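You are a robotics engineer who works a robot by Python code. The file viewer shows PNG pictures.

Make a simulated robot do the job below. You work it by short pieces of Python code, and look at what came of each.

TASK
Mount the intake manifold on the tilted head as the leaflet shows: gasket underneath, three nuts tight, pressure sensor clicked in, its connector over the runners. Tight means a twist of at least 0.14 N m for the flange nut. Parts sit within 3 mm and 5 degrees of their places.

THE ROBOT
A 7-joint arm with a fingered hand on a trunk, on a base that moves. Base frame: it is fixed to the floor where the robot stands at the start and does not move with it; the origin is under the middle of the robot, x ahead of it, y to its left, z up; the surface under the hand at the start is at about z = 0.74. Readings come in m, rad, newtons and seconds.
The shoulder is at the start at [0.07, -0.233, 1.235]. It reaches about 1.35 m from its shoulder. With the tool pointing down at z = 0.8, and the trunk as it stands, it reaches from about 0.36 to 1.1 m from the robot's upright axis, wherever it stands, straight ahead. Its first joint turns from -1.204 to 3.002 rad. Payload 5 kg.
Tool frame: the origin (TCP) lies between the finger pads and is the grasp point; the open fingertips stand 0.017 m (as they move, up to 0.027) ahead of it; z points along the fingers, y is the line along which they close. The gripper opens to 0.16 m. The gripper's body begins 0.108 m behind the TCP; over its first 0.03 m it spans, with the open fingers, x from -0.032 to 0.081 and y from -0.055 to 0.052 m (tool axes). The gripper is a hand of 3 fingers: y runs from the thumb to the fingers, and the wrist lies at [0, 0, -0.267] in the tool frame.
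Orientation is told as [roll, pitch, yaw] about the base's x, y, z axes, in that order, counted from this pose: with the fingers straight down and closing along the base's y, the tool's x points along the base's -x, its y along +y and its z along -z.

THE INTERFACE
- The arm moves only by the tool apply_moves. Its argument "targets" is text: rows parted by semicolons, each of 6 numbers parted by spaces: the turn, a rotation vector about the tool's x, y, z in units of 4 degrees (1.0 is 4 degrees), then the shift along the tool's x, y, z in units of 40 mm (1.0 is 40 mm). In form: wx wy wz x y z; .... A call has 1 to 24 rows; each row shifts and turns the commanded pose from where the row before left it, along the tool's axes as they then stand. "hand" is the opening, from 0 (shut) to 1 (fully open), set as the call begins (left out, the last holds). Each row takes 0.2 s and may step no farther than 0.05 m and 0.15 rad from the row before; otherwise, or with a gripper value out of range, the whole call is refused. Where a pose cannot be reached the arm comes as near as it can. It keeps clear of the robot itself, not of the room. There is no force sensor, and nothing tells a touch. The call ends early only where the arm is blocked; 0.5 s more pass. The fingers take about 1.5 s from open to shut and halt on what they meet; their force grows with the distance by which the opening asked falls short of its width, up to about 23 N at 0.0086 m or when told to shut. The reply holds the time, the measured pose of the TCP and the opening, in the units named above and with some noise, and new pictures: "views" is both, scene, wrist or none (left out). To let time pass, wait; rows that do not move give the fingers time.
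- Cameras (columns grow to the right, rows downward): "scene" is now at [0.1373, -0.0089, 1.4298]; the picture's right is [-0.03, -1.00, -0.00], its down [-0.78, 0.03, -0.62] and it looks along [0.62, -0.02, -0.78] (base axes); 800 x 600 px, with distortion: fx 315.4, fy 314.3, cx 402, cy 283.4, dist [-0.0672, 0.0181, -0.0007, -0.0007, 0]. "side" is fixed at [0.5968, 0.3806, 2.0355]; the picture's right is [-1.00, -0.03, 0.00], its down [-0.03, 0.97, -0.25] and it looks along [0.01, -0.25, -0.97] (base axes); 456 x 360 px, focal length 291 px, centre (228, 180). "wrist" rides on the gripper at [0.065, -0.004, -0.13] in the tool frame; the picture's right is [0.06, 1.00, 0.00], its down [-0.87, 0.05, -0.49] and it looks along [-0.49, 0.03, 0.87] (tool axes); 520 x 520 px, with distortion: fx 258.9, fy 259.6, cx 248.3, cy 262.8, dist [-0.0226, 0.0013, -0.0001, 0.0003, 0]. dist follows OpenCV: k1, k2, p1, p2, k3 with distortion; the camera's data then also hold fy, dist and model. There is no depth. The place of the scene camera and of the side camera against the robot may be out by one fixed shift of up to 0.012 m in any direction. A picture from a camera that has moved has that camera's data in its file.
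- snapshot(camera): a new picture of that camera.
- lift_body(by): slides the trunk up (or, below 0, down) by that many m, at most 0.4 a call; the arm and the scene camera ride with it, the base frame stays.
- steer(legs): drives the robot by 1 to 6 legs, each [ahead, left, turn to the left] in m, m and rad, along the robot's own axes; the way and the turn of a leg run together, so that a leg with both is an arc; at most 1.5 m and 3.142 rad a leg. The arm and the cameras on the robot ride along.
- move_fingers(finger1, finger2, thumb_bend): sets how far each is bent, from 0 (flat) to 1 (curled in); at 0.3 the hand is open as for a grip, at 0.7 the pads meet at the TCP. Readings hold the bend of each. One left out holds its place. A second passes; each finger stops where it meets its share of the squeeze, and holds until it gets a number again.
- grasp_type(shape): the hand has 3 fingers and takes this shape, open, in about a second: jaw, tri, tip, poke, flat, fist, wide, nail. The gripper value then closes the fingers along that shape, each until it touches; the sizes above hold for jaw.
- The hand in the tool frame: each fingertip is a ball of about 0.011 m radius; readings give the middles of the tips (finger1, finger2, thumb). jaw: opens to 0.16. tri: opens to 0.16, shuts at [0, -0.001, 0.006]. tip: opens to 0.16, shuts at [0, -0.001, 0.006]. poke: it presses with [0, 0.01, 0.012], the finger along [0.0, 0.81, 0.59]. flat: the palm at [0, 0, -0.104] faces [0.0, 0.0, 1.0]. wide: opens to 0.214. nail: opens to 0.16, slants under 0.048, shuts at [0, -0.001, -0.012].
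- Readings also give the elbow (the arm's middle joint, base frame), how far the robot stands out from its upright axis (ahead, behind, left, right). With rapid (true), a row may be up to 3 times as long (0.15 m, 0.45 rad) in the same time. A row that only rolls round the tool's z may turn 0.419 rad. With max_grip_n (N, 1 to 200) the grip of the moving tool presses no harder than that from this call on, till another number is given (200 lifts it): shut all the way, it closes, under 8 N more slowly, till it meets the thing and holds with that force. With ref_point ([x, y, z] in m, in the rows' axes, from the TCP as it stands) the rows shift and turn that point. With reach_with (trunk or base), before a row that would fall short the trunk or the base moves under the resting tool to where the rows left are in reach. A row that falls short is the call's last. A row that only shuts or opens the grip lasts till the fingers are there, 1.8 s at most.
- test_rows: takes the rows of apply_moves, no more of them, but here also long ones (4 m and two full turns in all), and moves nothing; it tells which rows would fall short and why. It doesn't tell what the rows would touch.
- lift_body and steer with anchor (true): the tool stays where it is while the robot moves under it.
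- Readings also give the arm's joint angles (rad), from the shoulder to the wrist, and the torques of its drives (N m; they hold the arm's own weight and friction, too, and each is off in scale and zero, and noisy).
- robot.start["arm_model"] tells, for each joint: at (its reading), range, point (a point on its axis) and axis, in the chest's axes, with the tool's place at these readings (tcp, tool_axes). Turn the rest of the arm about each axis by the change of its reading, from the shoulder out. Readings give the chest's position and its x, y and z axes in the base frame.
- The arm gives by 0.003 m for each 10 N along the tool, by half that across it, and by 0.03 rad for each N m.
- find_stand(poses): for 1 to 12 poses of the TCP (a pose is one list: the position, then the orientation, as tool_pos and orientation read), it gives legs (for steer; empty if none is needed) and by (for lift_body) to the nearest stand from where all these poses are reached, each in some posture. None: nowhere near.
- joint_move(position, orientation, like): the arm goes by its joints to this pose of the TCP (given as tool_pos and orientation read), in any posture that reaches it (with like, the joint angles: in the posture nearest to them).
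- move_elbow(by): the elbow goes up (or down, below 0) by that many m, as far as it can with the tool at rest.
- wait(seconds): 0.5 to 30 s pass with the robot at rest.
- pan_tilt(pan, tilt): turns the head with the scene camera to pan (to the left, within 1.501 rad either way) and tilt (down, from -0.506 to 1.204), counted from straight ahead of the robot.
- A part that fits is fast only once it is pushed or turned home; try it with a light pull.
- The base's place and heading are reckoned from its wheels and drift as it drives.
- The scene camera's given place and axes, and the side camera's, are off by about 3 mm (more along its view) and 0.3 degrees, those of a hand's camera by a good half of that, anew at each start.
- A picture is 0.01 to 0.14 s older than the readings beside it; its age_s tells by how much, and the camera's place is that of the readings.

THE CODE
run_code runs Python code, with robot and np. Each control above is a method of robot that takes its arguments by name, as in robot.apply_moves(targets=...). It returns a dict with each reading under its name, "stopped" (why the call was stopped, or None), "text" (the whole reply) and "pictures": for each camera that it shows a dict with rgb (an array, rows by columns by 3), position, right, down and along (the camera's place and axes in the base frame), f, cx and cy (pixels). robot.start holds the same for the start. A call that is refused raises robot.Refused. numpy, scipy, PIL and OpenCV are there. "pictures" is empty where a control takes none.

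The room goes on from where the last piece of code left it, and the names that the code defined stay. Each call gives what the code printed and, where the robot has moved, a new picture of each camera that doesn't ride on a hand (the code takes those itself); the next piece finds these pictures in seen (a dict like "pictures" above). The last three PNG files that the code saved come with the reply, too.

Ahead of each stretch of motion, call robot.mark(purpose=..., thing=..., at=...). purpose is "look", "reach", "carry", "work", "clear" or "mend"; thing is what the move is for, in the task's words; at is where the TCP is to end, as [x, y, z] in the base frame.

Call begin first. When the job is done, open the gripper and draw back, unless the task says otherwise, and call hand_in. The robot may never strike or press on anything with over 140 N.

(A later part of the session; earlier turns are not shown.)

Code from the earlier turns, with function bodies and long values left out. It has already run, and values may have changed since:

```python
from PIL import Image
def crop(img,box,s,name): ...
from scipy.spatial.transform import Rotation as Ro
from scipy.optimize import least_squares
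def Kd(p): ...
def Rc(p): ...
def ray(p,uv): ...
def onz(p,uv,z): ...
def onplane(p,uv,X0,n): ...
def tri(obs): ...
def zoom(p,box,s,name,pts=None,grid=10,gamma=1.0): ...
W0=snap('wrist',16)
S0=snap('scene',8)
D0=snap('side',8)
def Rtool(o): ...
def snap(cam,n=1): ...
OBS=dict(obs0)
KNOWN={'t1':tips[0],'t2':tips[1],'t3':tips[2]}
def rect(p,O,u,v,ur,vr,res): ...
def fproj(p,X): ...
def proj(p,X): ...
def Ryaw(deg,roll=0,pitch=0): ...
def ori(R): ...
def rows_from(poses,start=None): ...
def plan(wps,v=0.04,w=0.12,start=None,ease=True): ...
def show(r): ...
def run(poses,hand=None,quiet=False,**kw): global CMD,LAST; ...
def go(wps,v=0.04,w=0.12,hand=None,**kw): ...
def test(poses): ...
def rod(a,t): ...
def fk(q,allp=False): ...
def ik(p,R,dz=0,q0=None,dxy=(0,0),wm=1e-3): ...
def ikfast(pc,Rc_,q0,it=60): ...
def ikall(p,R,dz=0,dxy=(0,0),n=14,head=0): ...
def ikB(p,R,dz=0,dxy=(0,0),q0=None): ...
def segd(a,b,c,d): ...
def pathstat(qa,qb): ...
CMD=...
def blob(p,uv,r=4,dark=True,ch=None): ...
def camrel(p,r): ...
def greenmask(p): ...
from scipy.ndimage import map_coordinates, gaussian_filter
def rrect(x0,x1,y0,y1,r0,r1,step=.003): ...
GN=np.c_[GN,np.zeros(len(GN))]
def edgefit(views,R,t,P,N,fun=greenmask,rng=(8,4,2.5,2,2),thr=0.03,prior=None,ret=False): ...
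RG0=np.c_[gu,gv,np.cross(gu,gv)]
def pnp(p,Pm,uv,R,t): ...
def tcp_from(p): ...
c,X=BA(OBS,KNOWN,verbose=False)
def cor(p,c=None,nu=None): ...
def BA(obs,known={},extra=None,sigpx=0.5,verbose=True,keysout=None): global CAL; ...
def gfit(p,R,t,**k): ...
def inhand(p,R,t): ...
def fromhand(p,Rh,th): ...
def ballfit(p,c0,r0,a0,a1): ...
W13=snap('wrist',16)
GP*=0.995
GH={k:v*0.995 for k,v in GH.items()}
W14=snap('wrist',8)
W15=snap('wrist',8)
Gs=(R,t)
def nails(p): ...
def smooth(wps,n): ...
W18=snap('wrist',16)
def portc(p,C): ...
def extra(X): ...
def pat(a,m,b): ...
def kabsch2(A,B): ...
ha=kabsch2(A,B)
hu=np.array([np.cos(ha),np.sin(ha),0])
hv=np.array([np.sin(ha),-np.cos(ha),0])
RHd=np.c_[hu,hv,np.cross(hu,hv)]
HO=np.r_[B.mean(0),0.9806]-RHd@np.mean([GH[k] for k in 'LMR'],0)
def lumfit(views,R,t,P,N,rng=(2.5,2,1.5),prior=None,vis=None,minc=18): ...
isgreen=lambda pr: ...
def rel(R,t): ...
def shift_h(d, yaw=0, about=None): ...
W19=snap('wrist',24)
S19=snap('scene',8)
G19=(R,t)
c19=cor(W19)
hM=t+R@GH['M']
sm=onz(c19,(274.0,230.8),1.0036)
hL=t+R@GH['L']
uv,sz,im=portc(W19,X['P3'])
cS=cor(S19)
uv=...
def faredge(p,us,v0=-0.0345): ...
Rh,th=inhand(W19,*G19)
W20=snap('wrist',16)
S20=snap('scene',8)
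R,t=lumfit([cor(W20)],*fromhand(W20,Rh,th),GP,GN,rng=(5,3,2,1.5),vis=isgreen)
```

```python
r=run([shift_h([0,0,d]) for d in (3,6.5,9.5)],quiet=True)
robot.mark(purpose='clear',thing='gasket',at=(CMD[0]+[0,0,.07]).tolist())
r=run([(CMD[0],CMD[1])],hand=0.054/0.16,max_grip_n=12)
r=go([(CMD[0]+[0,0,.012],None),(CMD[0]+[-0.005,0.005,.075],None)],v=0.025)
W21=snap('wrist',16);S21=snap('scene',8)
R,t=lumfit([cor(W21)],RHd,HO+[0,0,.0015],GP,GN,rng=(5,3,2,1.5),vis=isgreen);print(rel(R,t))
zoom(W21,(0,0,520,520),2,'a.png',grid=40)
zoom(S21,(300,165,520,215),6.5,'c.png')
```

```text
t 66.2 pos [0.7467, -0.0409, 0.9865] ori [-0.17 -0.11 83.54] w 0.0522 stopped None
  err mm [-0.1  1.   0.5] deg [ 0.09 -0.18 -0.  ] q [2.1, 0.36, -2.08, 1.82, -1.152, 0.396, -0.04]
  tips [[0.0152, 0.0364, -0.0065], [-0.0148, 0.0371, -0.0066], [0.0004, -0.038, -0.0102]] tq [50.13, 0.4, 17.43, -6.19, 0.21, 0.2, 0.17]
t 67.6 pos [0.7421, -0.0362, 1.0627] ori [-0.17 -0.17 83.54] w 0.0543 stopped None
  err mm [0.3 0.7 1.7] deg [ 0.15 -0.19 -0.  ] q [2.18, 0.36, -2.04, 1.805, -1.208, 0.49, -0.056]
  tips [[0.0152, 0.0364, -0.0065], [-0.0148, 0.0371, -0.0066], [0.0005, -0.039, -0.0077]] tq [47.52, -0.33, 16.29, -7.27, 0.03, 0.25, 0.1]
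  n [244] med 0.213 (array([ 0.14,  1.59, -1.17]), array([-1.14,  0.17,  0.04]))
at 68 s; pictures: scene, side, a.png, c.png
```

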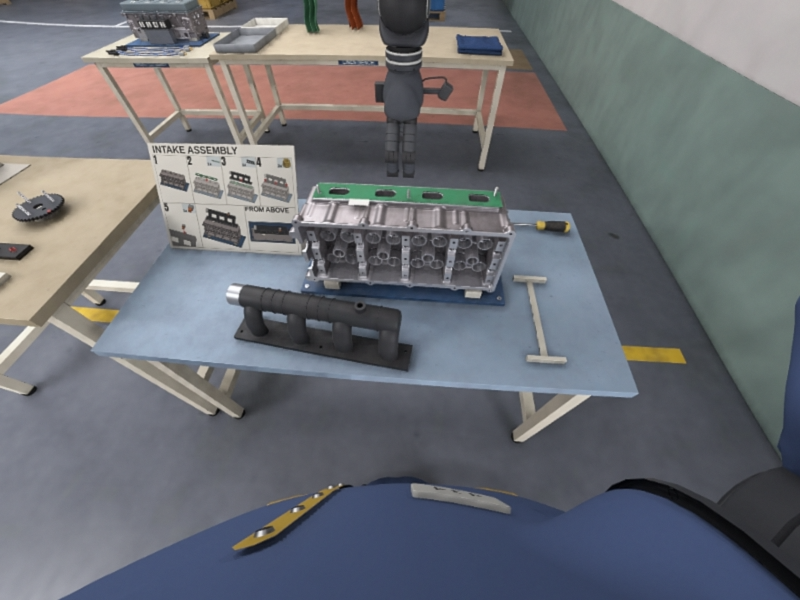

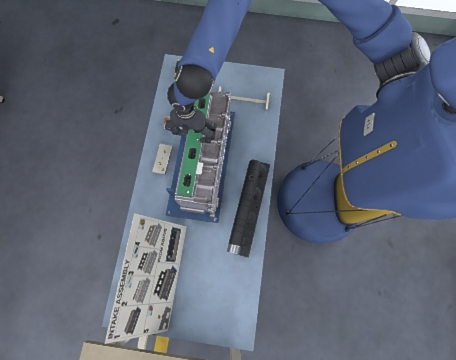

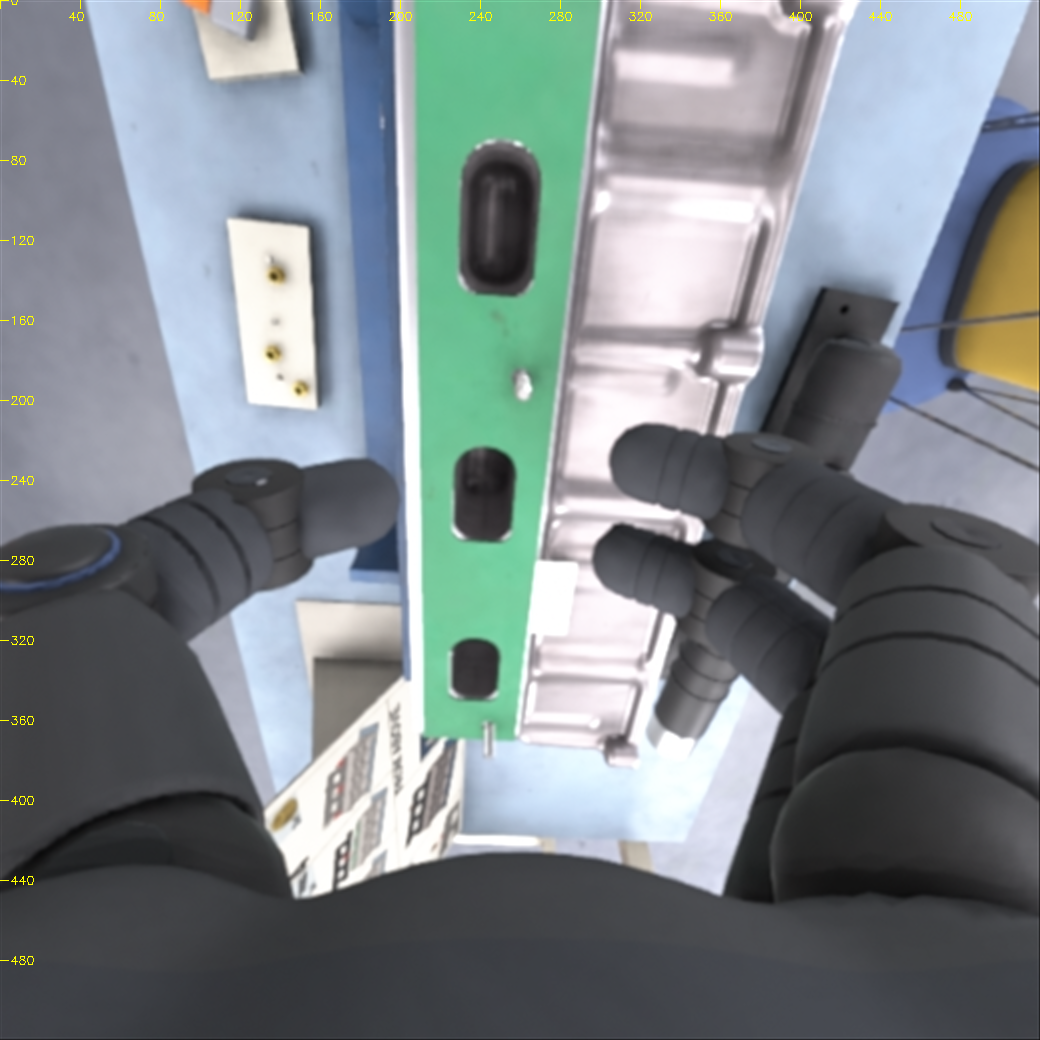

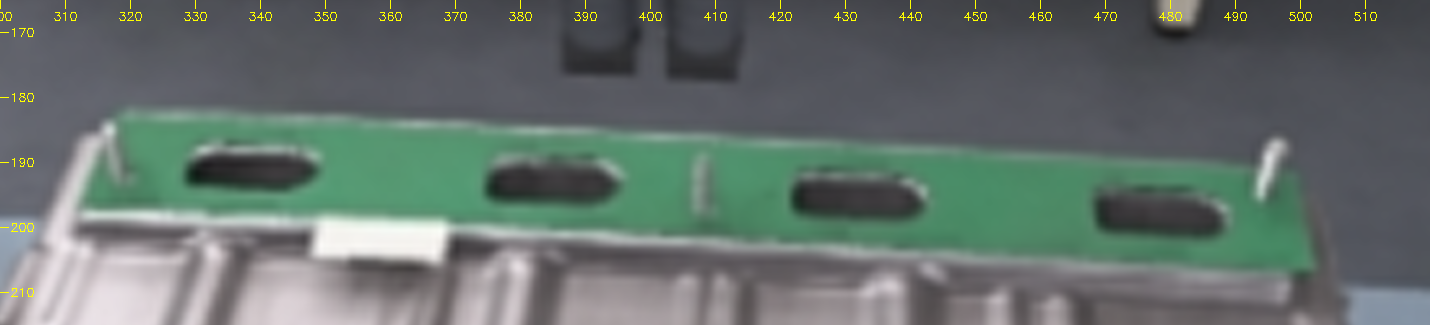

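```python
OBS['mR'].append((W21,blob(W21,(422.2,154.8),3.5,1),.4))
OBS['sMb_']=None;OBS.pop('sMb_')
OBS['sM'].append((W21,(262,196.5),.7));OBS['sL'].append((W21,(244.3,377),.7))
zoom(W21,(100,100,170,215),11,'a.png',gamma=1.5)
zoom(W21,(235,175,285,215),11,'c.png',gamma=1.5)
A=np.array([(GH[k]*[1,-1,1])[:2] for k in 'LMR']);B=np.array([X['m'+k][:2] for k in 'LMR'])
ma=kabsch2(A,B);mu=np.array([np.cos(ma),np.sin(ma),0]);mv=np.array([np.sin(ma),-np.cos(ma),0]);RM=np.c_[mu,mv,np.cross(mu,mv)]
MO=np.r_[B.mean(0),0.7517]-RM@np.mean([GH[k] for k in 'LMR'],0);print(np.degrees(ma),MO,'boss',RM.T@(X['boss']-MO))
def cylres(x,p,uv):
    a=MO+RM@[0,x[0],x[1]];v=ray(p,uv);n=np.cross(v,mu);n/=np.linalg.norm(n)
    return abs((a-p['position'])@n)-x[2]
sil=[(S0,(345,299.2)),(S0,(370,302.9)),(S0,(370,328.0)),(S0,(275,289.4)),(S0,(270,310.6)),(S0,(317,318.8)),(D0,(240.3,200)),(D0,(233.3,225)),(W0,(465,81.5)),(W0,(485,131))]
r=least_squares(lambda x:[cylres(x,cor(p),uv)*1000 for p,uv in sil],[-.038,-.09,.025],loss='soft_l1');print(r.x,r.fun.round(1));PLN=r.x
Image.fromarray(np.vstack([rect(cor(p),MO+RM@[0,0,-.0],mu,mv,(-.25,.24),(-.1,.05),.0004) for p in (S0,D0)])).save('b.png')
```

```text
-102.67359516024997 [0.4971 0.1602 0.7517] boss [ 0.0937 -0.0403 -0.1236]
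[-0.0399 -0.0851  0.025 ] [ 2.5  3.   0.8 -0.6  0.   0.3 -3.5 -0.6 -4.3  0.2]
at 68 s; pictures: a.png, c.png, b.png
```

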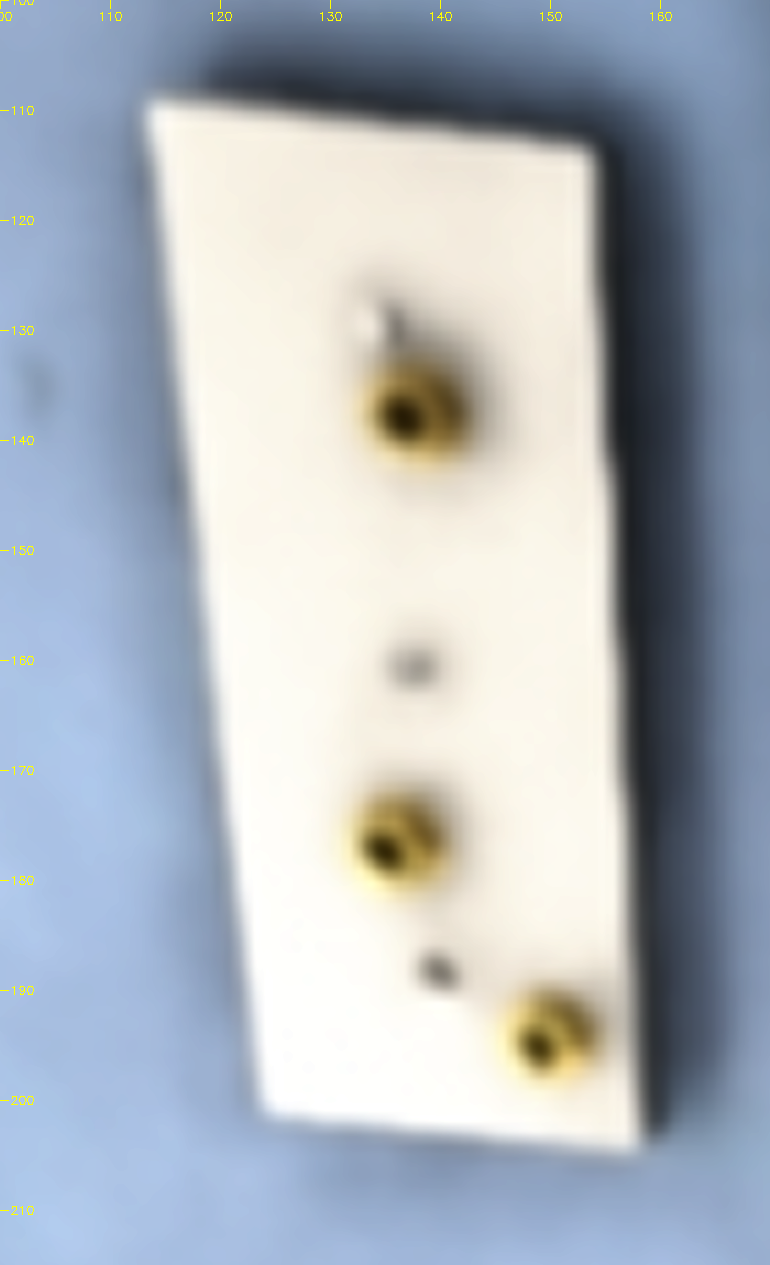

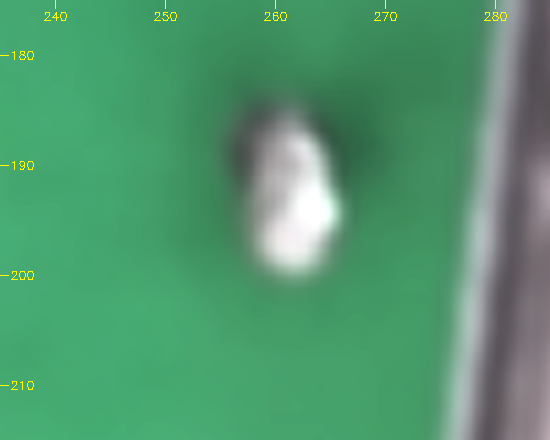

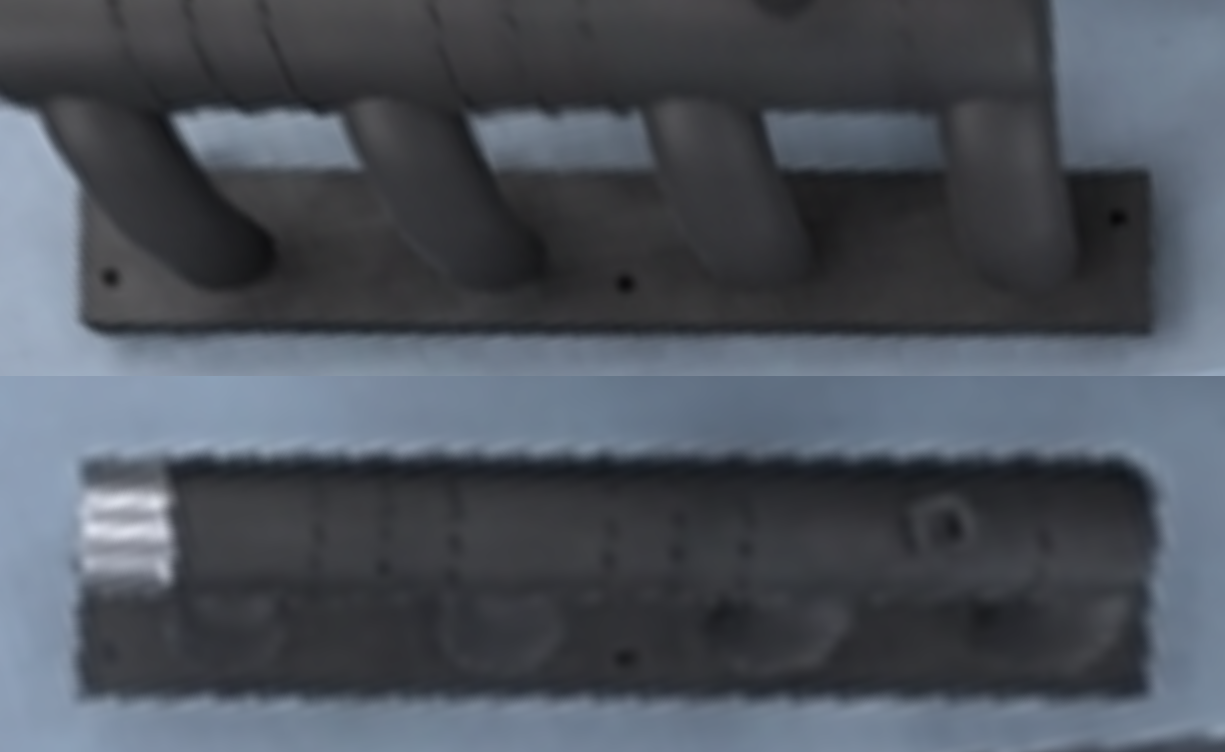

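```python
gp=MO+RM@[-0.012,-0.040,-0.087];Rm=Ryaw(77.33);print(gp)
robot.mark(purpose='reach',thing='intake manifold',at=gp.tolist())
r=robot.grasp_type(shape='jaw')
ps=plan([([0.64,0.08,1.06],Ryaw(80)),([0.555,0.155,1.01],Rm),(gp+[0,0,0.075],Rm)],v=0.04)
r=test(ps)
if 'would fall short' not in r: run(ps,hand=0.085/0.16,max_grip_n=200)
W22=snap('wrist',24)
zoom(W22,(0,0,520,520),2,'a.png',grid=40,gamma=.7)
```

```text
[0.5387 0.1631 0.8387]
every row is in reach
fingertips at the last pose, as now bent (base frame): [[0.45, 0.168, 0.907], [0.455, 0.197, 0.907], [0.623, 0.144, 0.908]]
t 71.3 pos [0.5381, 0.1644, 0.9148] ori [-0.06  0.11 77.64] w 0.0854 stopped None
  err mm [-0.6  1.3  1.1] deg [-0.12 -0.03  0.31] q [1.984, 0.047, -1.901, 2.04, -1.117, 0.23, 0.621]
  tips [[0.0146, 0.0529, 0.0054], [-0.015, 0.0522, 0.0061], [0.0005, -0.054, 0.0046]] tq [44.22, 7.11, 16.69, -3.71, 0.19, 0.08, 0.05]
at 71 s; pictures: scene, side, a.png
```

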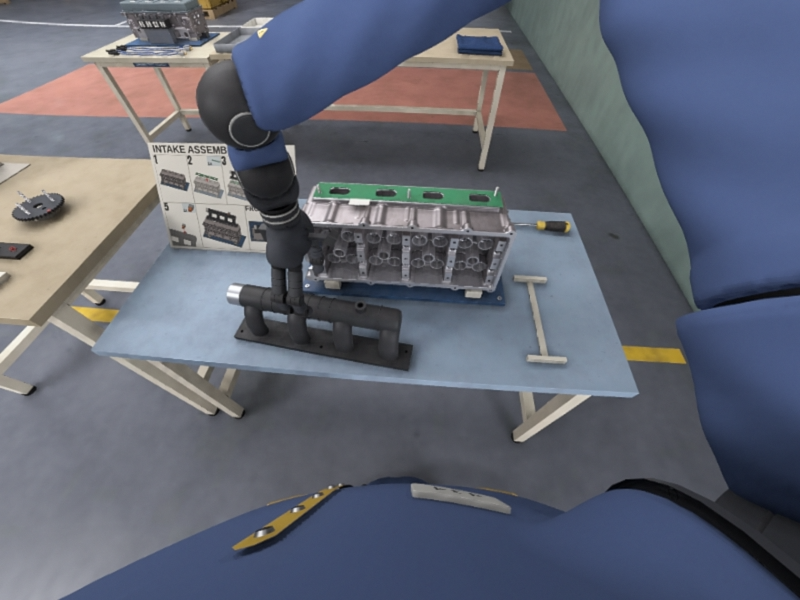

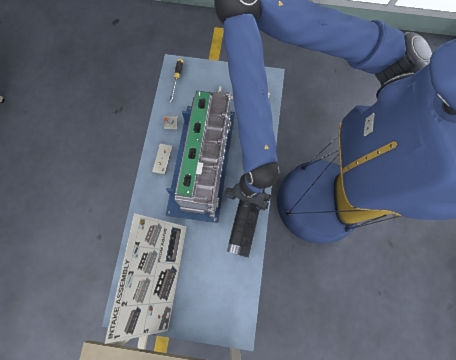

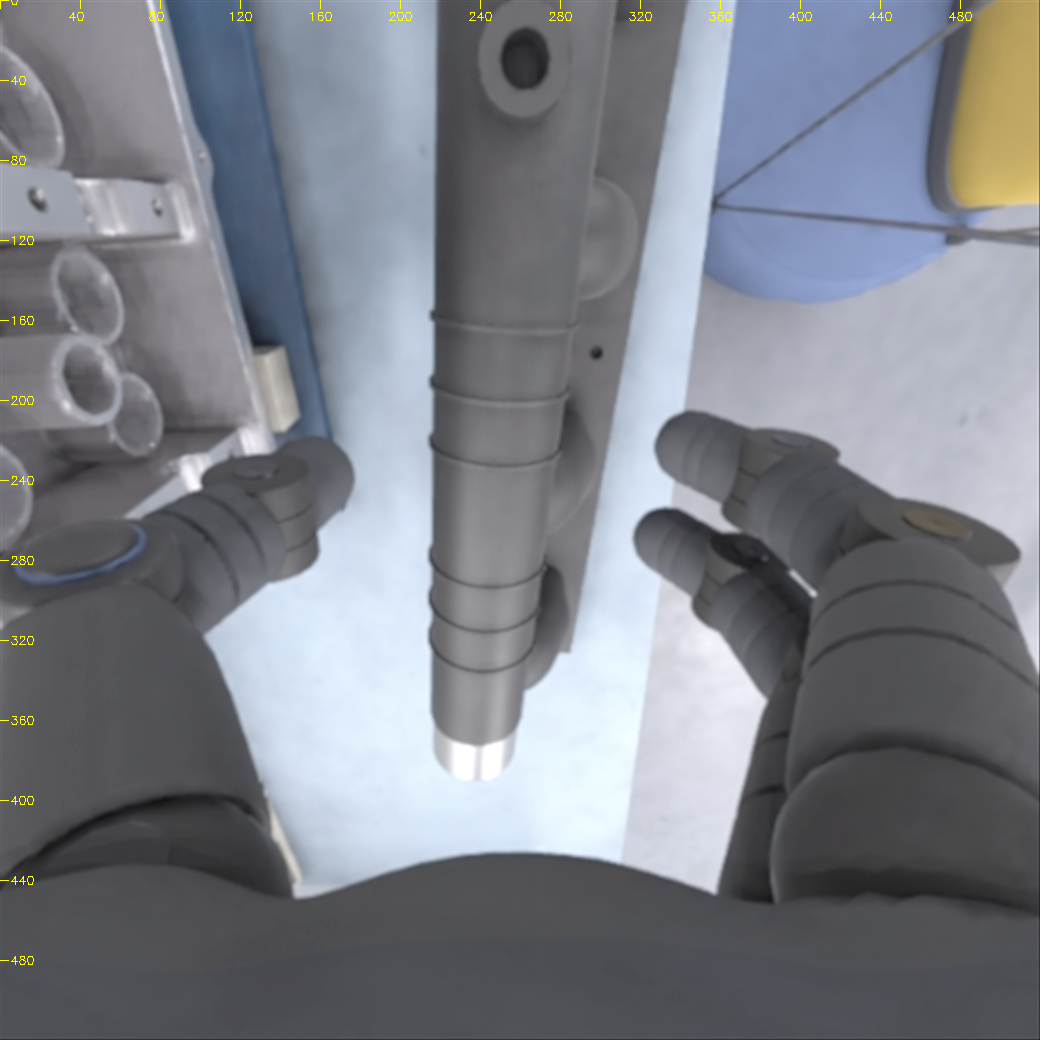

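```python
OBS['mM'].append((W22,blob(W22,(298.2,176.2),5,1),.3))
zoom(W22,(230,0,295,65),10,'a.png',gamma=.6,grid=5)
zoom(W22,(205,140,325,400),5,'b.png',gamma=.7,grid=10)
def circfit(p,C,nrm,rad,sign,rng=3,n=36,arc=(0,360)):
    q=cor(p);e1=np.cross(nrm,[1,0.1,0]);e1/=np.linalg.norm(e1);e2=np.cross(nrm,e1);g=gaussian_filter(p['rgb'].astype(float)@[.3,.59,.11],.7)
    C=np.array(C,float)
    for it in range(3):
        a=np.radians(np.linspace(*arc,n,endpoint=False))[:,None];D=np.cos(a)*e1+np.sin(a)*e2
        uv=fproj(q,C+rad*D);nn=fproj(q,C+rad*1.01*D)-uv;nn/=np.linalg.norm(nn,axis=1)[:,None]
        s=np.arange(-rng,rng,.1);Q=uv[:,None]+s[None,:,None]*nn[:,None];d=sign*np.gradient(map_coordinates(g,[Q[...,1],Q[...,0]],order=3),axis=1)
        P=onplane(q,uv+s[d.argmax(1)][:,None]*nn,C,np.array(nrm,float))-C;P=np.c_[P@e1,P@e2]
        r=least_squares(lambda x:(np.hypot(P[:,0]-x[0],P[:,1]-x[1])-x[2])*1000,[0,0,rad],loss='cauchy',f_scale=.2);C=C+r.x[0]*e1+r.x[1]*e2;rad=r.x[2]
    return proj(q,C),rad,C
uv,rad,C=circfit(W22,onz(cor(W22),(262.3,29.3),0.875),[0,0,1],.0068,1);print(uv,rad)
print(circfit(W22,C,[0,0,1],.0135,1)[:2])
OBS['boss']=[(S0,blob(S0,(358.7,304.5),3.2,1),.3),(D0,(251.2,176.3),.7),(W22,uv,.3)]
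OBS['mcNL']=[(S0,(233.5,336.2),.7),(D0,(248.3,256.8),.7),(W22,(285,326),.6)]
OBS['mcNR']=[(S0,(407.2,368.3),.7),(D0,(269.5,164),.7),(W21,(449.2,151),.6),(W0,(430,51),.6)]
OBS['mcFR']=[(S0,(411.3,344.3),.5),(W21,(411.2,143.3),.6),(W0,(409,90),.8)]
BA(OBS,KNOWN,extra,verbose=False,keysout=['mL','mM','mR','boss','mcNL','mcNR','mcFR','sM','sL','sR'])
```

```text
[262.3661  29.5297] 0.006172680975259171
(array([259.1891,  30.7724]), np.float64(0.01372535944308727))
cal [ 0.0024 -0.007  -0.007   0.0009  0.0002  0.0026 -0.0042  0.0044 -0.0021 -0.      0.0003 -0.0009 -0.0027 -0.0018 -0.0006] 
wrist [-0.0005  0.0012 -0.0003 -0.0008 -0.003   0.0004] sd [0.0006 0.0008 0.0011 0.0012 0.0014 0.0015]
sL [0.7572 0.1549 1.0035] [1.  0.9 1.3] [-0.   0.2 -0.9 -0.5 -0.2  0.8]
sM [ 0.732  -0.0494  1.0037] [0.7 0.6 1.3] [-0.5  0.8 -0.1 -0.9 -0.1 -0.2 -0.  -0.1 -0.5  0. ]
sR [ 0.7358 -0.2479  1.0036] [0.6 0.5 1.3] [ 0.4 -0.4 -0.2 -0.4 -0.2  0.2 -0.   0.1]
mL [0.5309 0.363  0.752 ] [1.5 1.2 1.7] [-0.  -0.1  0.1  0.1]
mM [0.4836 0.1627 0.752 ] [0.8 0.9 1.7] [-0.  -0.1  0.1  0.1 -0.   0.1]
mR [ 0.4658 -0.035   0.752 ] [0.8 0.7 1.6] [-0.   0.1 -0.4 -0.1  0.  -0.1 -0.1 -0. ]
boss [0.5156 0.0603 0.8745] [0.7 0.7 1.8] [-0.1  0.   0.1  0.7 -0.  -0. ]
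mcNL [0.5159 0.3778 0.7515] [1.3 2.2 2.8] [-0.1 -0.1 -0.2 -0.   0.1 -0.1]
mcNR [ 0.424  -0.0387  0.7517] [1.1 0.9 2.1] [-0.1 -0.5 -0.  -0.2  0.1 -0.6 -0.4 -0.2]
mcFR [ 0.4838 -0.0516  0.7465] [1.  0.9 2.1] [0.1 0.3 0.1 1.2 0.3 0. ]
at 71 s; pictures: a.png, b.png
```

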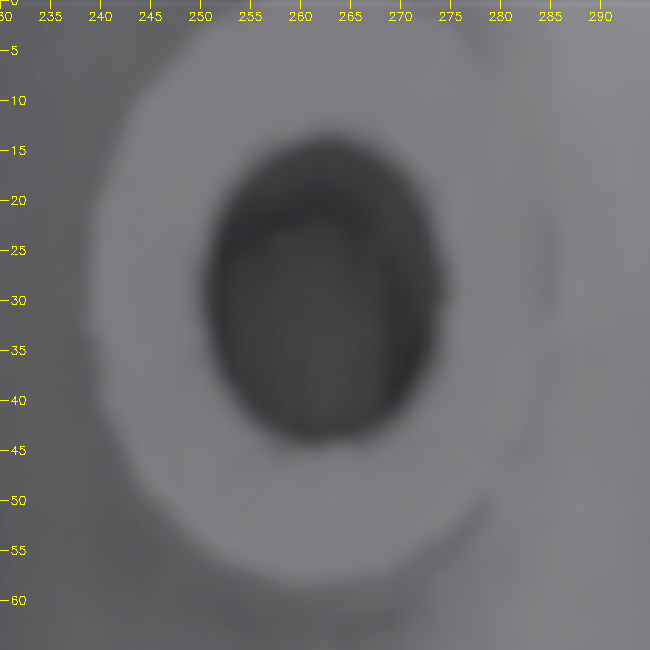

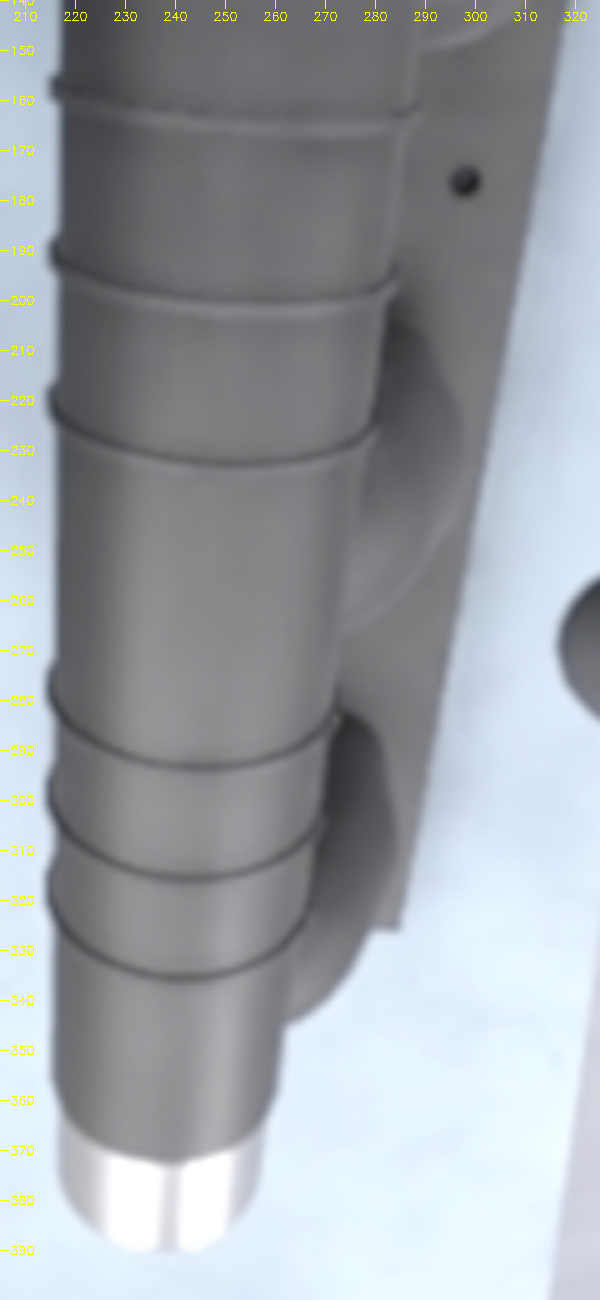

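```python
def frames():
    global ha,hu,hv,RHd,HO
    A=np.array([(GH[k]*[1,-1,1])[:2] for k in 'LMR']);B=np.array([X['s'+k][:2] for k in 'LMR'])
    ha=kabsch2(A,B);hu=np.array([np.cos(ha),np.sin(ha),0]);hv=np.array([np.sin(ha),-np.cos(ha),0]);RHd=np.c_[hu,hv,np.cross(hu,hv)]
    HO=np.r_[B.mean(0),X['P4'][2]]-RHd@np.mean([GH[k] for k in 'LMR'],0);print('head',np.degrees(ha),HO)
frames()
B=np.array([X['m'+k][:2] for k in 'LMR']);ma=kabsch2(A,B);mu=np.array([np.cos(ma),np.sin(ma),0]);mv=np.array([np.sin(ma),-np.cos(ma),0]);RM=np.c_[mu,mv,np.cross(mu,mv)]
MO=np.r_[B.mean(0),0.752]-RM@np.mean([GH[k] for k in 'LMR'],0);print(np.degrees(ma),MO)
MF={k:RM.T@(X[k]-MO) for k in('boss','mcNL','mcNR','mcFR','mL','mM','mR')};print(MF)
def scanedge(p,pts,nrm,rng=3,sign=0):
    g=gaussian_filter(p['rgb'].astype(float)@[.3,.59,.11],.6);s=np.arange(-rng,rng+.01,.1)
    nrm=np.broadcast_to(np.array(nrm,float),np.shape(pts));Q=np.array(pts,float)[:,None]+s[None,:,None]*nrm[:,None]
    d=np.gradient(map_coordinates(g,[Q[...,1],Q[...,0]],order=3),.1,axis=1);d=np.abs(d) if sign==0 else d*sign
    i=d.argmax(1);return np.array(pts)+s[i][:,None]*nrm,d.max(1)*((i>0)&(i<len(s)-1))
rows_=np.array([20,50,80,110,140,175,210,245,262,308,345.])
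eL,_=scanedge(W22,np.c_[218.5-rows_*.008,rows_],[1,0],3,-1);print(eL[:,0])
eR,_=scanedge(W22,[(301.5,50),(298.5,75),(285.7,175),(281.3,210),(276.8,245),(274,270),(261,352)],[1,0],2.5);print(eR[:,0])
rows_=np.arange(20,320,20.);eF,_=scanedge(W22,np.c_[343.5-rows_*.179,rows_],[1,0],3,1);print(((onz(cor(W22),eF,.752)-MO)@RM*1000).round(1)[:,:2].T)
eS,_=scanedge(S0,[(345,299.2),(370,302.9),(370,328),(295,292),(255,286)],[0,1],2.5);print(eS)
sil=[(W22,u) for u in eL]+[(W22,u) for u in eR]+[(S0,u) for u in eS]+[(D0,(240.3,200))]
r=least_squares(lambda x:[cylres(x,cor(p),uv)*1000 for p,uv in sil],[-.038,-.09,.025],loss='soft_l1',f_scale=.5);print(r.x,r.fun.round(1));PLN=r.x
```

```text
head -96.3599026864258 [ 0.7448 -0.051   0.9807]
-102.61762751845306 [0.4962 0.1597 0.752 ]
{'boss': array([ 0.0927, -0.0406, -0.1225]), 'mcNL': array([-0.2172,  0.0284,  0.0005]), 'mcNR': array([0.2094, 0.0271, 0.0003]), 'mcFR': array([ 0.2089, -0.0341,  0.0055]), 'mL': array([-0.206 ,  0.0105, -0.    ]), 'mM': array([-0.0002,  0.013 ,  0.    ]), 'mR': array([ 0.1966, -0.0129, -0.    ])}
[218.04  217.8   217.46  217.12  216.98  216.7   216.22  216.04  215.804 215.736 215.34 ]
[301.7 298.7 285.5 280.9 274.3 272.8 261.3]
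[[ 132.6  118.9  104.4   89.1   73.    55.8   37.6   18.1   -2.8  -25.1  -49.2  -75.2 -103.4 -134.2 -167.9]
 [  28.6   28.5   28.5   28.4   28.6   28.4   28.4   28.4   28.3   28.5   28.4   28.2   28.4   28.1   28.2]]
[[345.  300.1]
 [370.  303.8]
 [370.  328.6]
 [295.  291.8]
 [255.  285.5]]
[-0.0405 -0.0828  0.0266] [ 0.2  0.1  0.1  0.1 -0.  -0.1  0.1  0.   0.1 -0.1  0.1  0.2  0.3  0.2  0.2 -1.5  0.1 -0.6 -0.5  0.1 -0.   0.2 -0.1 -5.5]
at 71 s; pictures: none, as the robot has not moved
```

```python
gp=MO+RM@[-0.008,-0.0405,-0.083];Rm=Ryaw(77.2)
r=go([(gp,Rm)],v=0.025,hand=0.075/0.16)
r=run([(CMD[0],Rm)],hand=0,max_grip_n=200)
W23=snap('wrist',16)
robot.mark(purpose='carry',thing='intake manifold',at=(HO+RHd@[-0.008,-0.0405,-0.096]).tolist())
r=run([(CMD[0]+[0,0,z],Rm) for z in (.003,.009,.018,.026,.03)])
W24=snap('wrist',16);S24=snap('scene',8)
Image.fromarray(np.hstack([zoom(p,(130,0,400,440),2.4,None,grid=40,gamma=.7) for p in (W23,W24)])).save('a.png')
zoom(S24,(205,230,425,380),6,'b.png',gamma=.7)
```

```text
t 72.8 pos [0.5367, 0.1584, 0.8334] ori [-0.06  0.   77.35] w 0.0748 stopped None
  err mm [-0.7 -0.2 -1.6] deg [-0.01 -0.06  0.15] q [1.892, 0.021, -1.988, 2.025, -1.072, 0.115, 0.618]
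  tips [[0.015, 0.0469, 0.0062], [-0.0153, 0.0486, 0.0062], [-0.0003, -0.05, 0.0057]] tq [46.3, 6.03, 16.41, -1.52, 0.24, 0.14, 0.03]
t 74.5 pos [0.537, 0.1584, 0.8329] ori [-0.06  0.   77.35] w 0.0475 stopped None
  err mm [-0.4 -0.2 -2.1] deg [-0.01 -0.06  0.15] q [1.892, 0.021, -1.99, 2.025, -1.072, 0.115, 0.618]
  tips [[0.0149, 0.0336, 0.0061], [-0.015, 0.0333, 0.0059], [-0.0001, -0.0358, 0.0034]] tq [45.9, 5.69, 17.74, -0.83, 0.29, 0.41, 0.08]
t 76.4 pos [0.5359, 0.1585, 0.8654] ori [-0.23  0.06 77.18] w 0.0474 stopped None
  err mm [-1.5 -0.1  0.4] deg [-0.11 -0.21 -0.02] q [1.929, 0.031, -1.953, 2.04, -1.093, 0.152, 0.63]
  tips [[0.0154, 0.0333, 0.0071], [-0.0142, 0.0341, 0.006], [-0.0001, -0.0358, 0.0034]] tq [48.84, 7.58, 20.07, -3.0, 0.16, 0.22, 0.12]
at 76 s; pictures: scene, side, a.png, b.png
```

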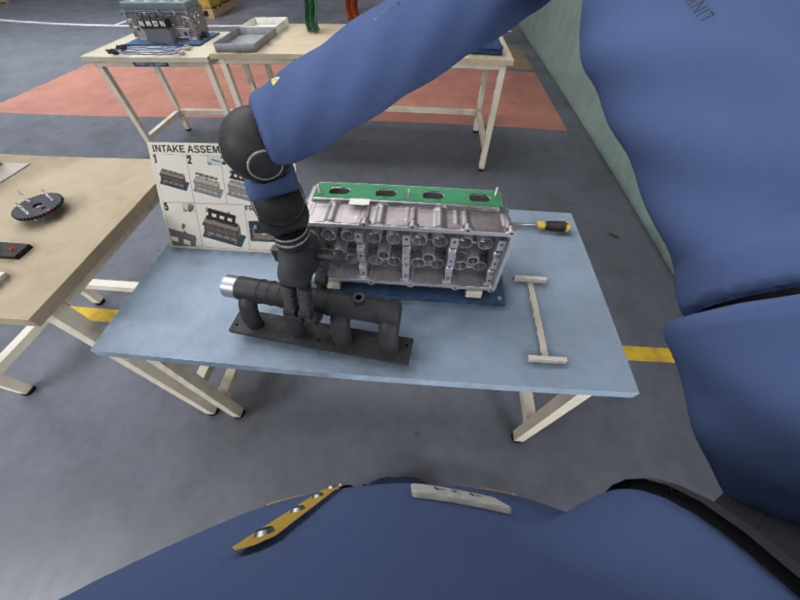

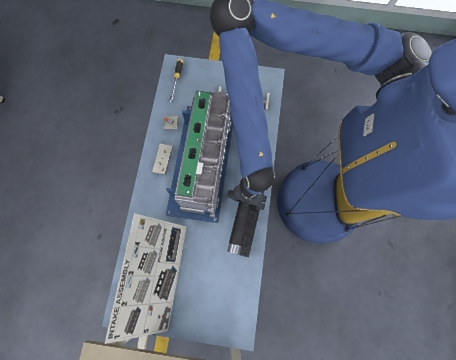

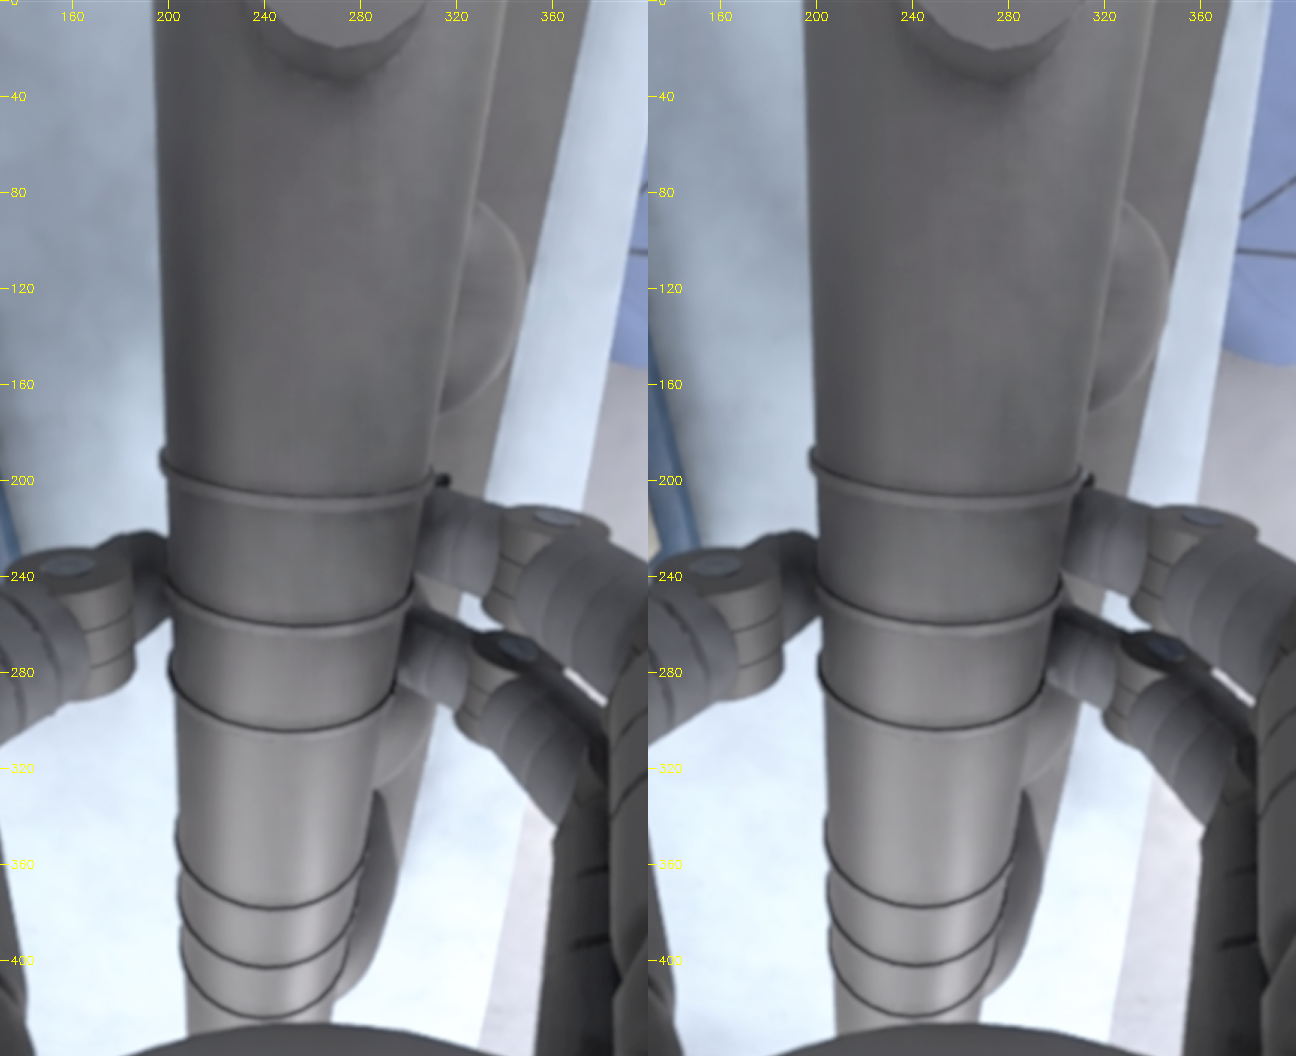

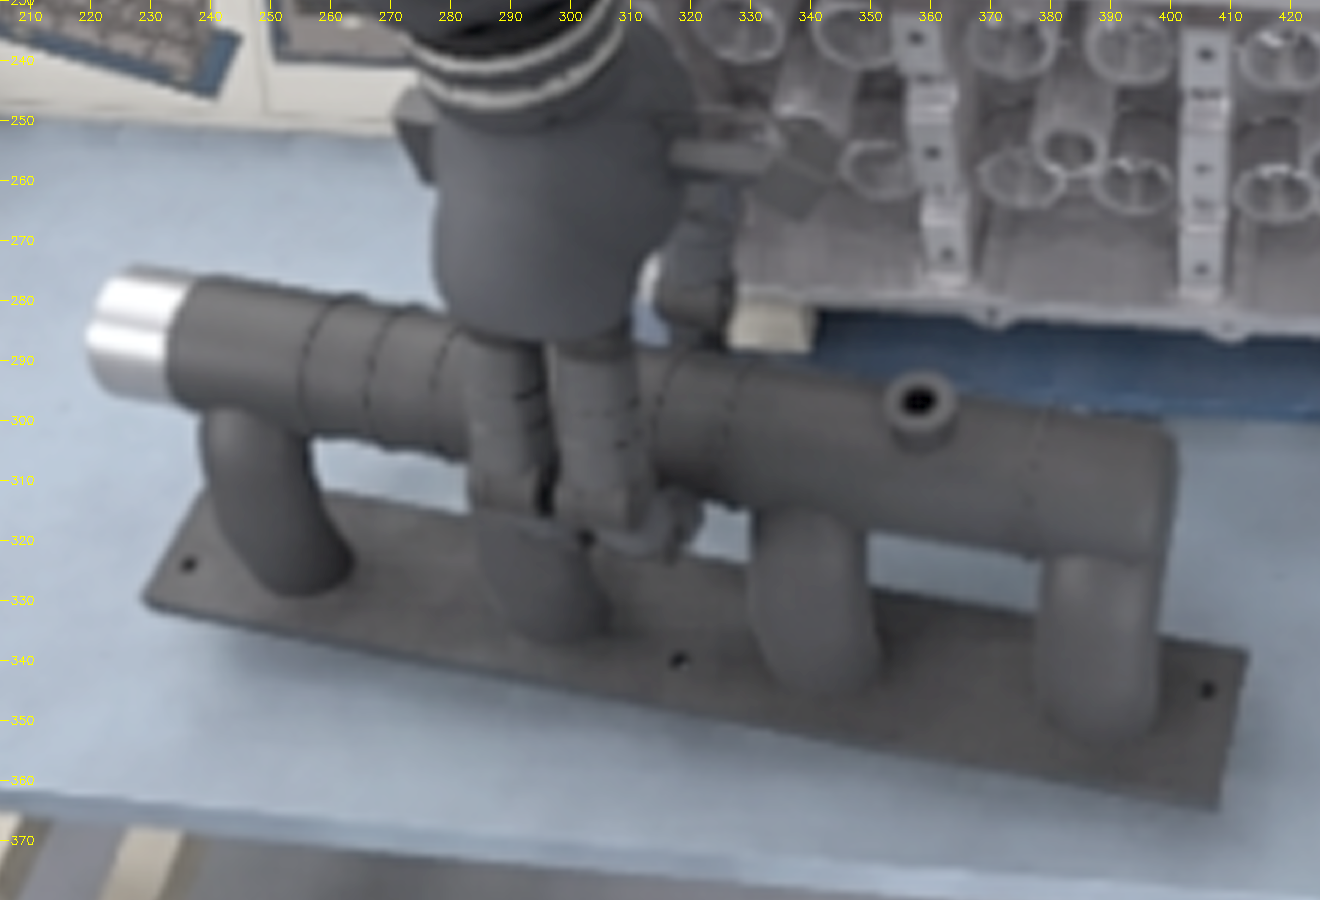

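```python
def lum(p,s=.6): return gaussian_filter(p['rgb'].astype(float)@[.3,.59,.11],s)
def ribpts(u,ang,rad=.0273): 
    a=np.radians(ang);return np.c_[np.full(len(a),u),PLN[0]+rad*np.sin(a),PLN[1]-rad*np.cos(a)]
def darkline(g,uv,n,rng):
    s=np.arange(-rng,rng+.01,.1);Q=uv[:,None]+s[None,:,None]*n[:,None];pr=map_coordinates(g,[Q[...,1],Q[...,0]],order=3)
    i=pr.argmin(1);return uv+s[i][:,None]*n,(i>0)&(i<len(s)-1)
ANG=np.arange(-55,56,10.)
RIB=[]
g=lum(W22);q=cor(W22)
for row in (199.5,232,293.5,315.5,335.6):
    u=(RM.T@(onz(q,(247,row),.752+.110)-MO))[0]
    for it in range(3):
        uv=fproj(q,MO+ribpts(u,ANG)@RM.T);m,ok=darkline(g,uv,np.tile([0,1.],(len(uv),1)),2.5)
        du=fproj(q,MO+ribpts(u+.001,ANG)@RM.T)-uv;u+=.001*np.median((m-uv)[ok,1]/du[ok,1])
    RIB.append(u);print(u,(m-uv)[:,1].round(1))
def silpts(q,R,t,us,side):
    c=R.T@(q['position']-t);d=c[1:]-PLN[:2];D=np.linalg.norm(d);d/=D;ca=PLN[2]/D;n=np.array([-d[1],d[0]])*side
    e=PLN[:2]+PLN[2]*(ca*d+np.sqrt(1-ca*ca)*n);return np.c_[us,np.full(len(us),e[0]),np.full(len(us),e[1])]
def manifit(p,R,t,hole=None,show=None,rngs=(4,2.5,2),fl=None):
    q=cor(p);g=lum(p)
    for rg in rngs:
        dat=[]
        def add(P,dirv,kind,w,sign=0,thr=3):
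            uv=fproj(q,P@R.T+t);n=np.tile(np.array(dirv,float),(len(P),1))
            if kind=='step': m,st=scanedge(p,uv,n,rg,sign);ok=st>thr
            else: m,ok=darkline(g,uv,n,rg)
            ok&=(uv>4).all(1)&(uv[:,1]<420)
            dat.append((P[ok],m[ok],n[ok],w))
        usil=np.r_[np.arange(.03,.11,.004),np.arange(-.085,-.035,.004),np.arange(-.2,-.15,.005)]
        add(silpts(q,R,t,usil,-1),[1,0],'step',1,-1)
        add(silpts(q,R,t,np.r_[np.arange(.085,.11,.003),np.arange(.02,.035,.003),np.arange(-.085,-.06,.004)],1),[1,0],'step',.3,-1,1)
        uf=np.r_[np.arange(.09,.135,.003),np.arange(.005,.035,.003),np.arange(-.2,-.175,.004),np.arange(-.135,-.085,.004)] if fl is None else fl
        add(np.c_[uf,np.full(len(uf),.0284),0*uf],[1,0],'step',1,1)
        for u in RIB: add(ribpts(u,ANG),[0,1],'dark',.7)
        def f(x):
            R2=R@Ro.from_rotvec(x[:3]).as_matrix();t2=t+x[3:]
            r=[((fproj(q,P@R2.T+t2)-m)*n).sum(1)*w for P,m,n,w in dat]
            if hole is not None: r.append((fproj(q,GH['M']@R2.T+t2)[0]-hole))
            return np.concatenate(r)
        r=least_squares(f,np.zeros(6),loss='cauchy',f_scale=.4,x_scale=[.01]*3+[.001]*3)
        R=R@Ro.from_rotvec(r.x[:3]).as_matrix();t=t+r.x[3:]
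    sd=np.sqrt(np.diag(np.linalg.inv(r.jac.T@r.jac)))*.25
    print('n',[len(d[0]) for d in dat],'med %.2f'%np.median(np.abs(r.fun)),'sd',np.degrees(sd[:3]).round(2),(sd[3:]*1000).round(2),'holeM px',proj(q,t+R@GH['M']))
    if show: zoom(p,(170,0,390,440),3,show,pts=np.vstack([d[1] for d in dat]+[fproj(q,t+R@GH['M'])]),grid=40,gamma=.7)
    return R,t
relm=lambda R,t:((RM.T@(t-MO)*1000).round(2),np.degrees(Ro.from_matrix(RM.T@R).as_rotvec()).round(2))
print(relm(*manifit(W22,RM,MO)))
M23=manifit(W23,RM,MO,rngs=(7,4,2.5,2));print(relm(*M23))
M24=manifit(W24,*fromhand(W24,*inhand(W23,*M23)),show='a.png');print(relm(*M24))
Mh=inhand(W24,*M24);print(inhand(W23,*M23)[1],Mh[1])
cS=cor(S24)
for k,uv in (('L',(236.4,324)),('M',(318.2,339.8)),('R',(406.2,345))): print(k,blob(S24,uv,2.5),proj(cS,M24[1]+M24[0]@GH[k]))
print(blob(S24,(358,296.6),3.2),proj(cS,M24[1]+M24[0]@MF['boss']))
```

```text
0.001697457979294886 [ 0.  -0.1  0.1  0.1  0.1 -0.2 -0.2 -0.2 -0.1  0.   0.1  0.4]
-0.023433684482312447 [ 0.4  0.2  0.  -0.1  0.   0.1  0.2  0.   0.1 -0.1 -0.2  0. ]
-0.08057593924761793 [ 0.2  0.1  0.1  0.2  0.2  0.1  0.  -0.1 -0.2 -0.2 -0.2 -0.3]
-0.1055708852607031 [ 0.2  0.1  0.   0.2  0.2  0.1  0.  -0.2 -0.2 -0.2 -0.3 -0.4]
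-0.13048074149900457 [ 0.4  0.2  0.1  0.   0.1  0.1 -0.1 -0.1 -0.2 -0.4 -0.4 -0.5]
n [44, 17, 46, 12, 12, 12, 12, 12] med 0.07 sd [0.08 0.07 0.02] [0.05 0.2  0.17] holeM px [298.241  175.9467]
(array([ 0.59, -0.15, -0.56]), array([0.08, 0.21, 0.01]))
n [31, 16, 40, 12, 12, 12, 12, 7] med 0.10 sd [0.06 0.04 0.02] [0.04 0.14 0.08] holeM px [314.2126 200.6008]
(array([ 0.72, -0.34, -0.83]), array([-0.05,  0.25,  0.05]))
n [30, 15, 40, 12, 12, 12, 12, 8] med 0.10 sd [0.06 0.04 0.02] [0.04 0.15 0.08] holeM px [312.3782 200.1329]
(array([  0.47,  -0.93, -30.03]), array([1.27, 0.24, 0.1 ]))
[0.0069 0.041  0.081 ] [0.0068 0.0398 0.0823]
L [236.3856 324.0639] [236.6633 323.9445]
M [318.0504 339.9146] [318.5508 340.0957]
R [406.2123 344.9962] [406.4509 344.7197]
[358.1887 296.8242] [358.0642 296.6682]
at 76 s; pictures: a.png
```

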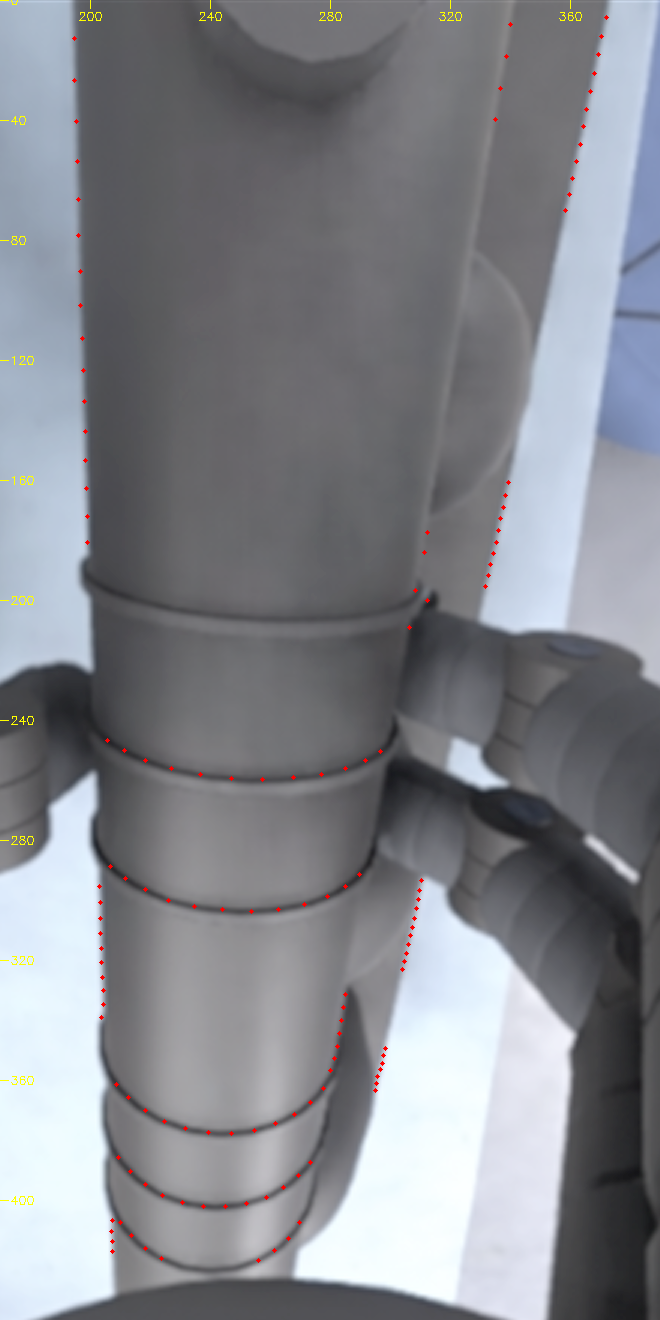

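```python
BIAS=(Ro.from_rotvec(np.radians([0,0.23,0.03])).as_matrix(),np.array([0.00065,-0.00025,-0.0007]))
def unbias(R,t): 
    R2=R@BIAS[0].T;return R2,t-R2@BIAS[1]
def place_cmd(cur,d,Rgoal=None):
    # commanded pose that takes the held part from pose cur to head-frame offset d (mm), level
    R,t=cur;Rgoal=RHd if Rgoal is None else Rgoal
    Q=Rgoal@R.T;tg=HO+RHd@np.array(d)/1000
    return tg+Q@(CMD[0]-t),Q@CMD[1]
ha_=np.radians(-96.45);hu=np.array([np.cos(ha_),np.sin(ha_),0]);hv=np.array([np.sin(ha_),-np.cos(ha_),0]);RHd=np.c_[hu,hv,np.cross(hu,hv)];HO=np.array([0.7452,-0.051,0.9807])
p1=place_cmd(unbias(*M24),[0,125,-52]);print(p1[0],np.degrees(ori(p1[1])))
ps=smooth([([0.54,0.14,1.0],Rm),([0.57,0.08,1.10],Ryaw(80)),p1],16)
r=test(ps)
if 'would fall short' not in r: run(ps)
W25=snap('wrist',24);S25=snap('scene',8);D25=snap('side',8)
M25=manifit(W25,*fromhand(W25,*Mh));Mh=inhand(W25,*M25);print(Mh[1],rel(*unbias(*M25)))
zoom(W25,(0,0,520,520),2,'a.png',grid=40)
```

```text
[ 0.6633 -0.0338  1.1155] [ 1.2743 -0.0028 83.4352]
every row is in reach
fingertips at the last pose, as now bent (base frame): [[0.627, -0.045, 1.111], [0.63, -0.015, 1.111], [0.698, -0.038, 1.111]]
t 80.1 pos [0.6628, -0.0323, 1.1173] ori [ 1.32 -0.11 83.31] w 0.0473 stopped None
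  err mm [-0.5  1.5  1.8] deg [ 0.12  0.03 -0.13] q [2.299, 0.393, -2.007, 1.958, -1.194, 0.585, 0.07]
  tips [[0.0154, 0.0333, 0.0071], [-0.0142, 0.0341, 0.006], [-0.0005, -0.035, 0.0041]] tq [47.8, 0.94, 19.52, -11.02, 0.13, 0.33, 0.05]
n [29, 13, 40, 12, 12, 12, 12, 8] med 0.11 sd [0.06 0.05 0.02] [0.05 0.16 0.09] holeM px [311.2475 199.7293]
[0.0068 0.039  0.083 ] (array([ -2.32, 125.82, -53.31]), array([ 0.31, -0.24,  0.01]))
at 80 s; pictures: scene, side, a.png
```

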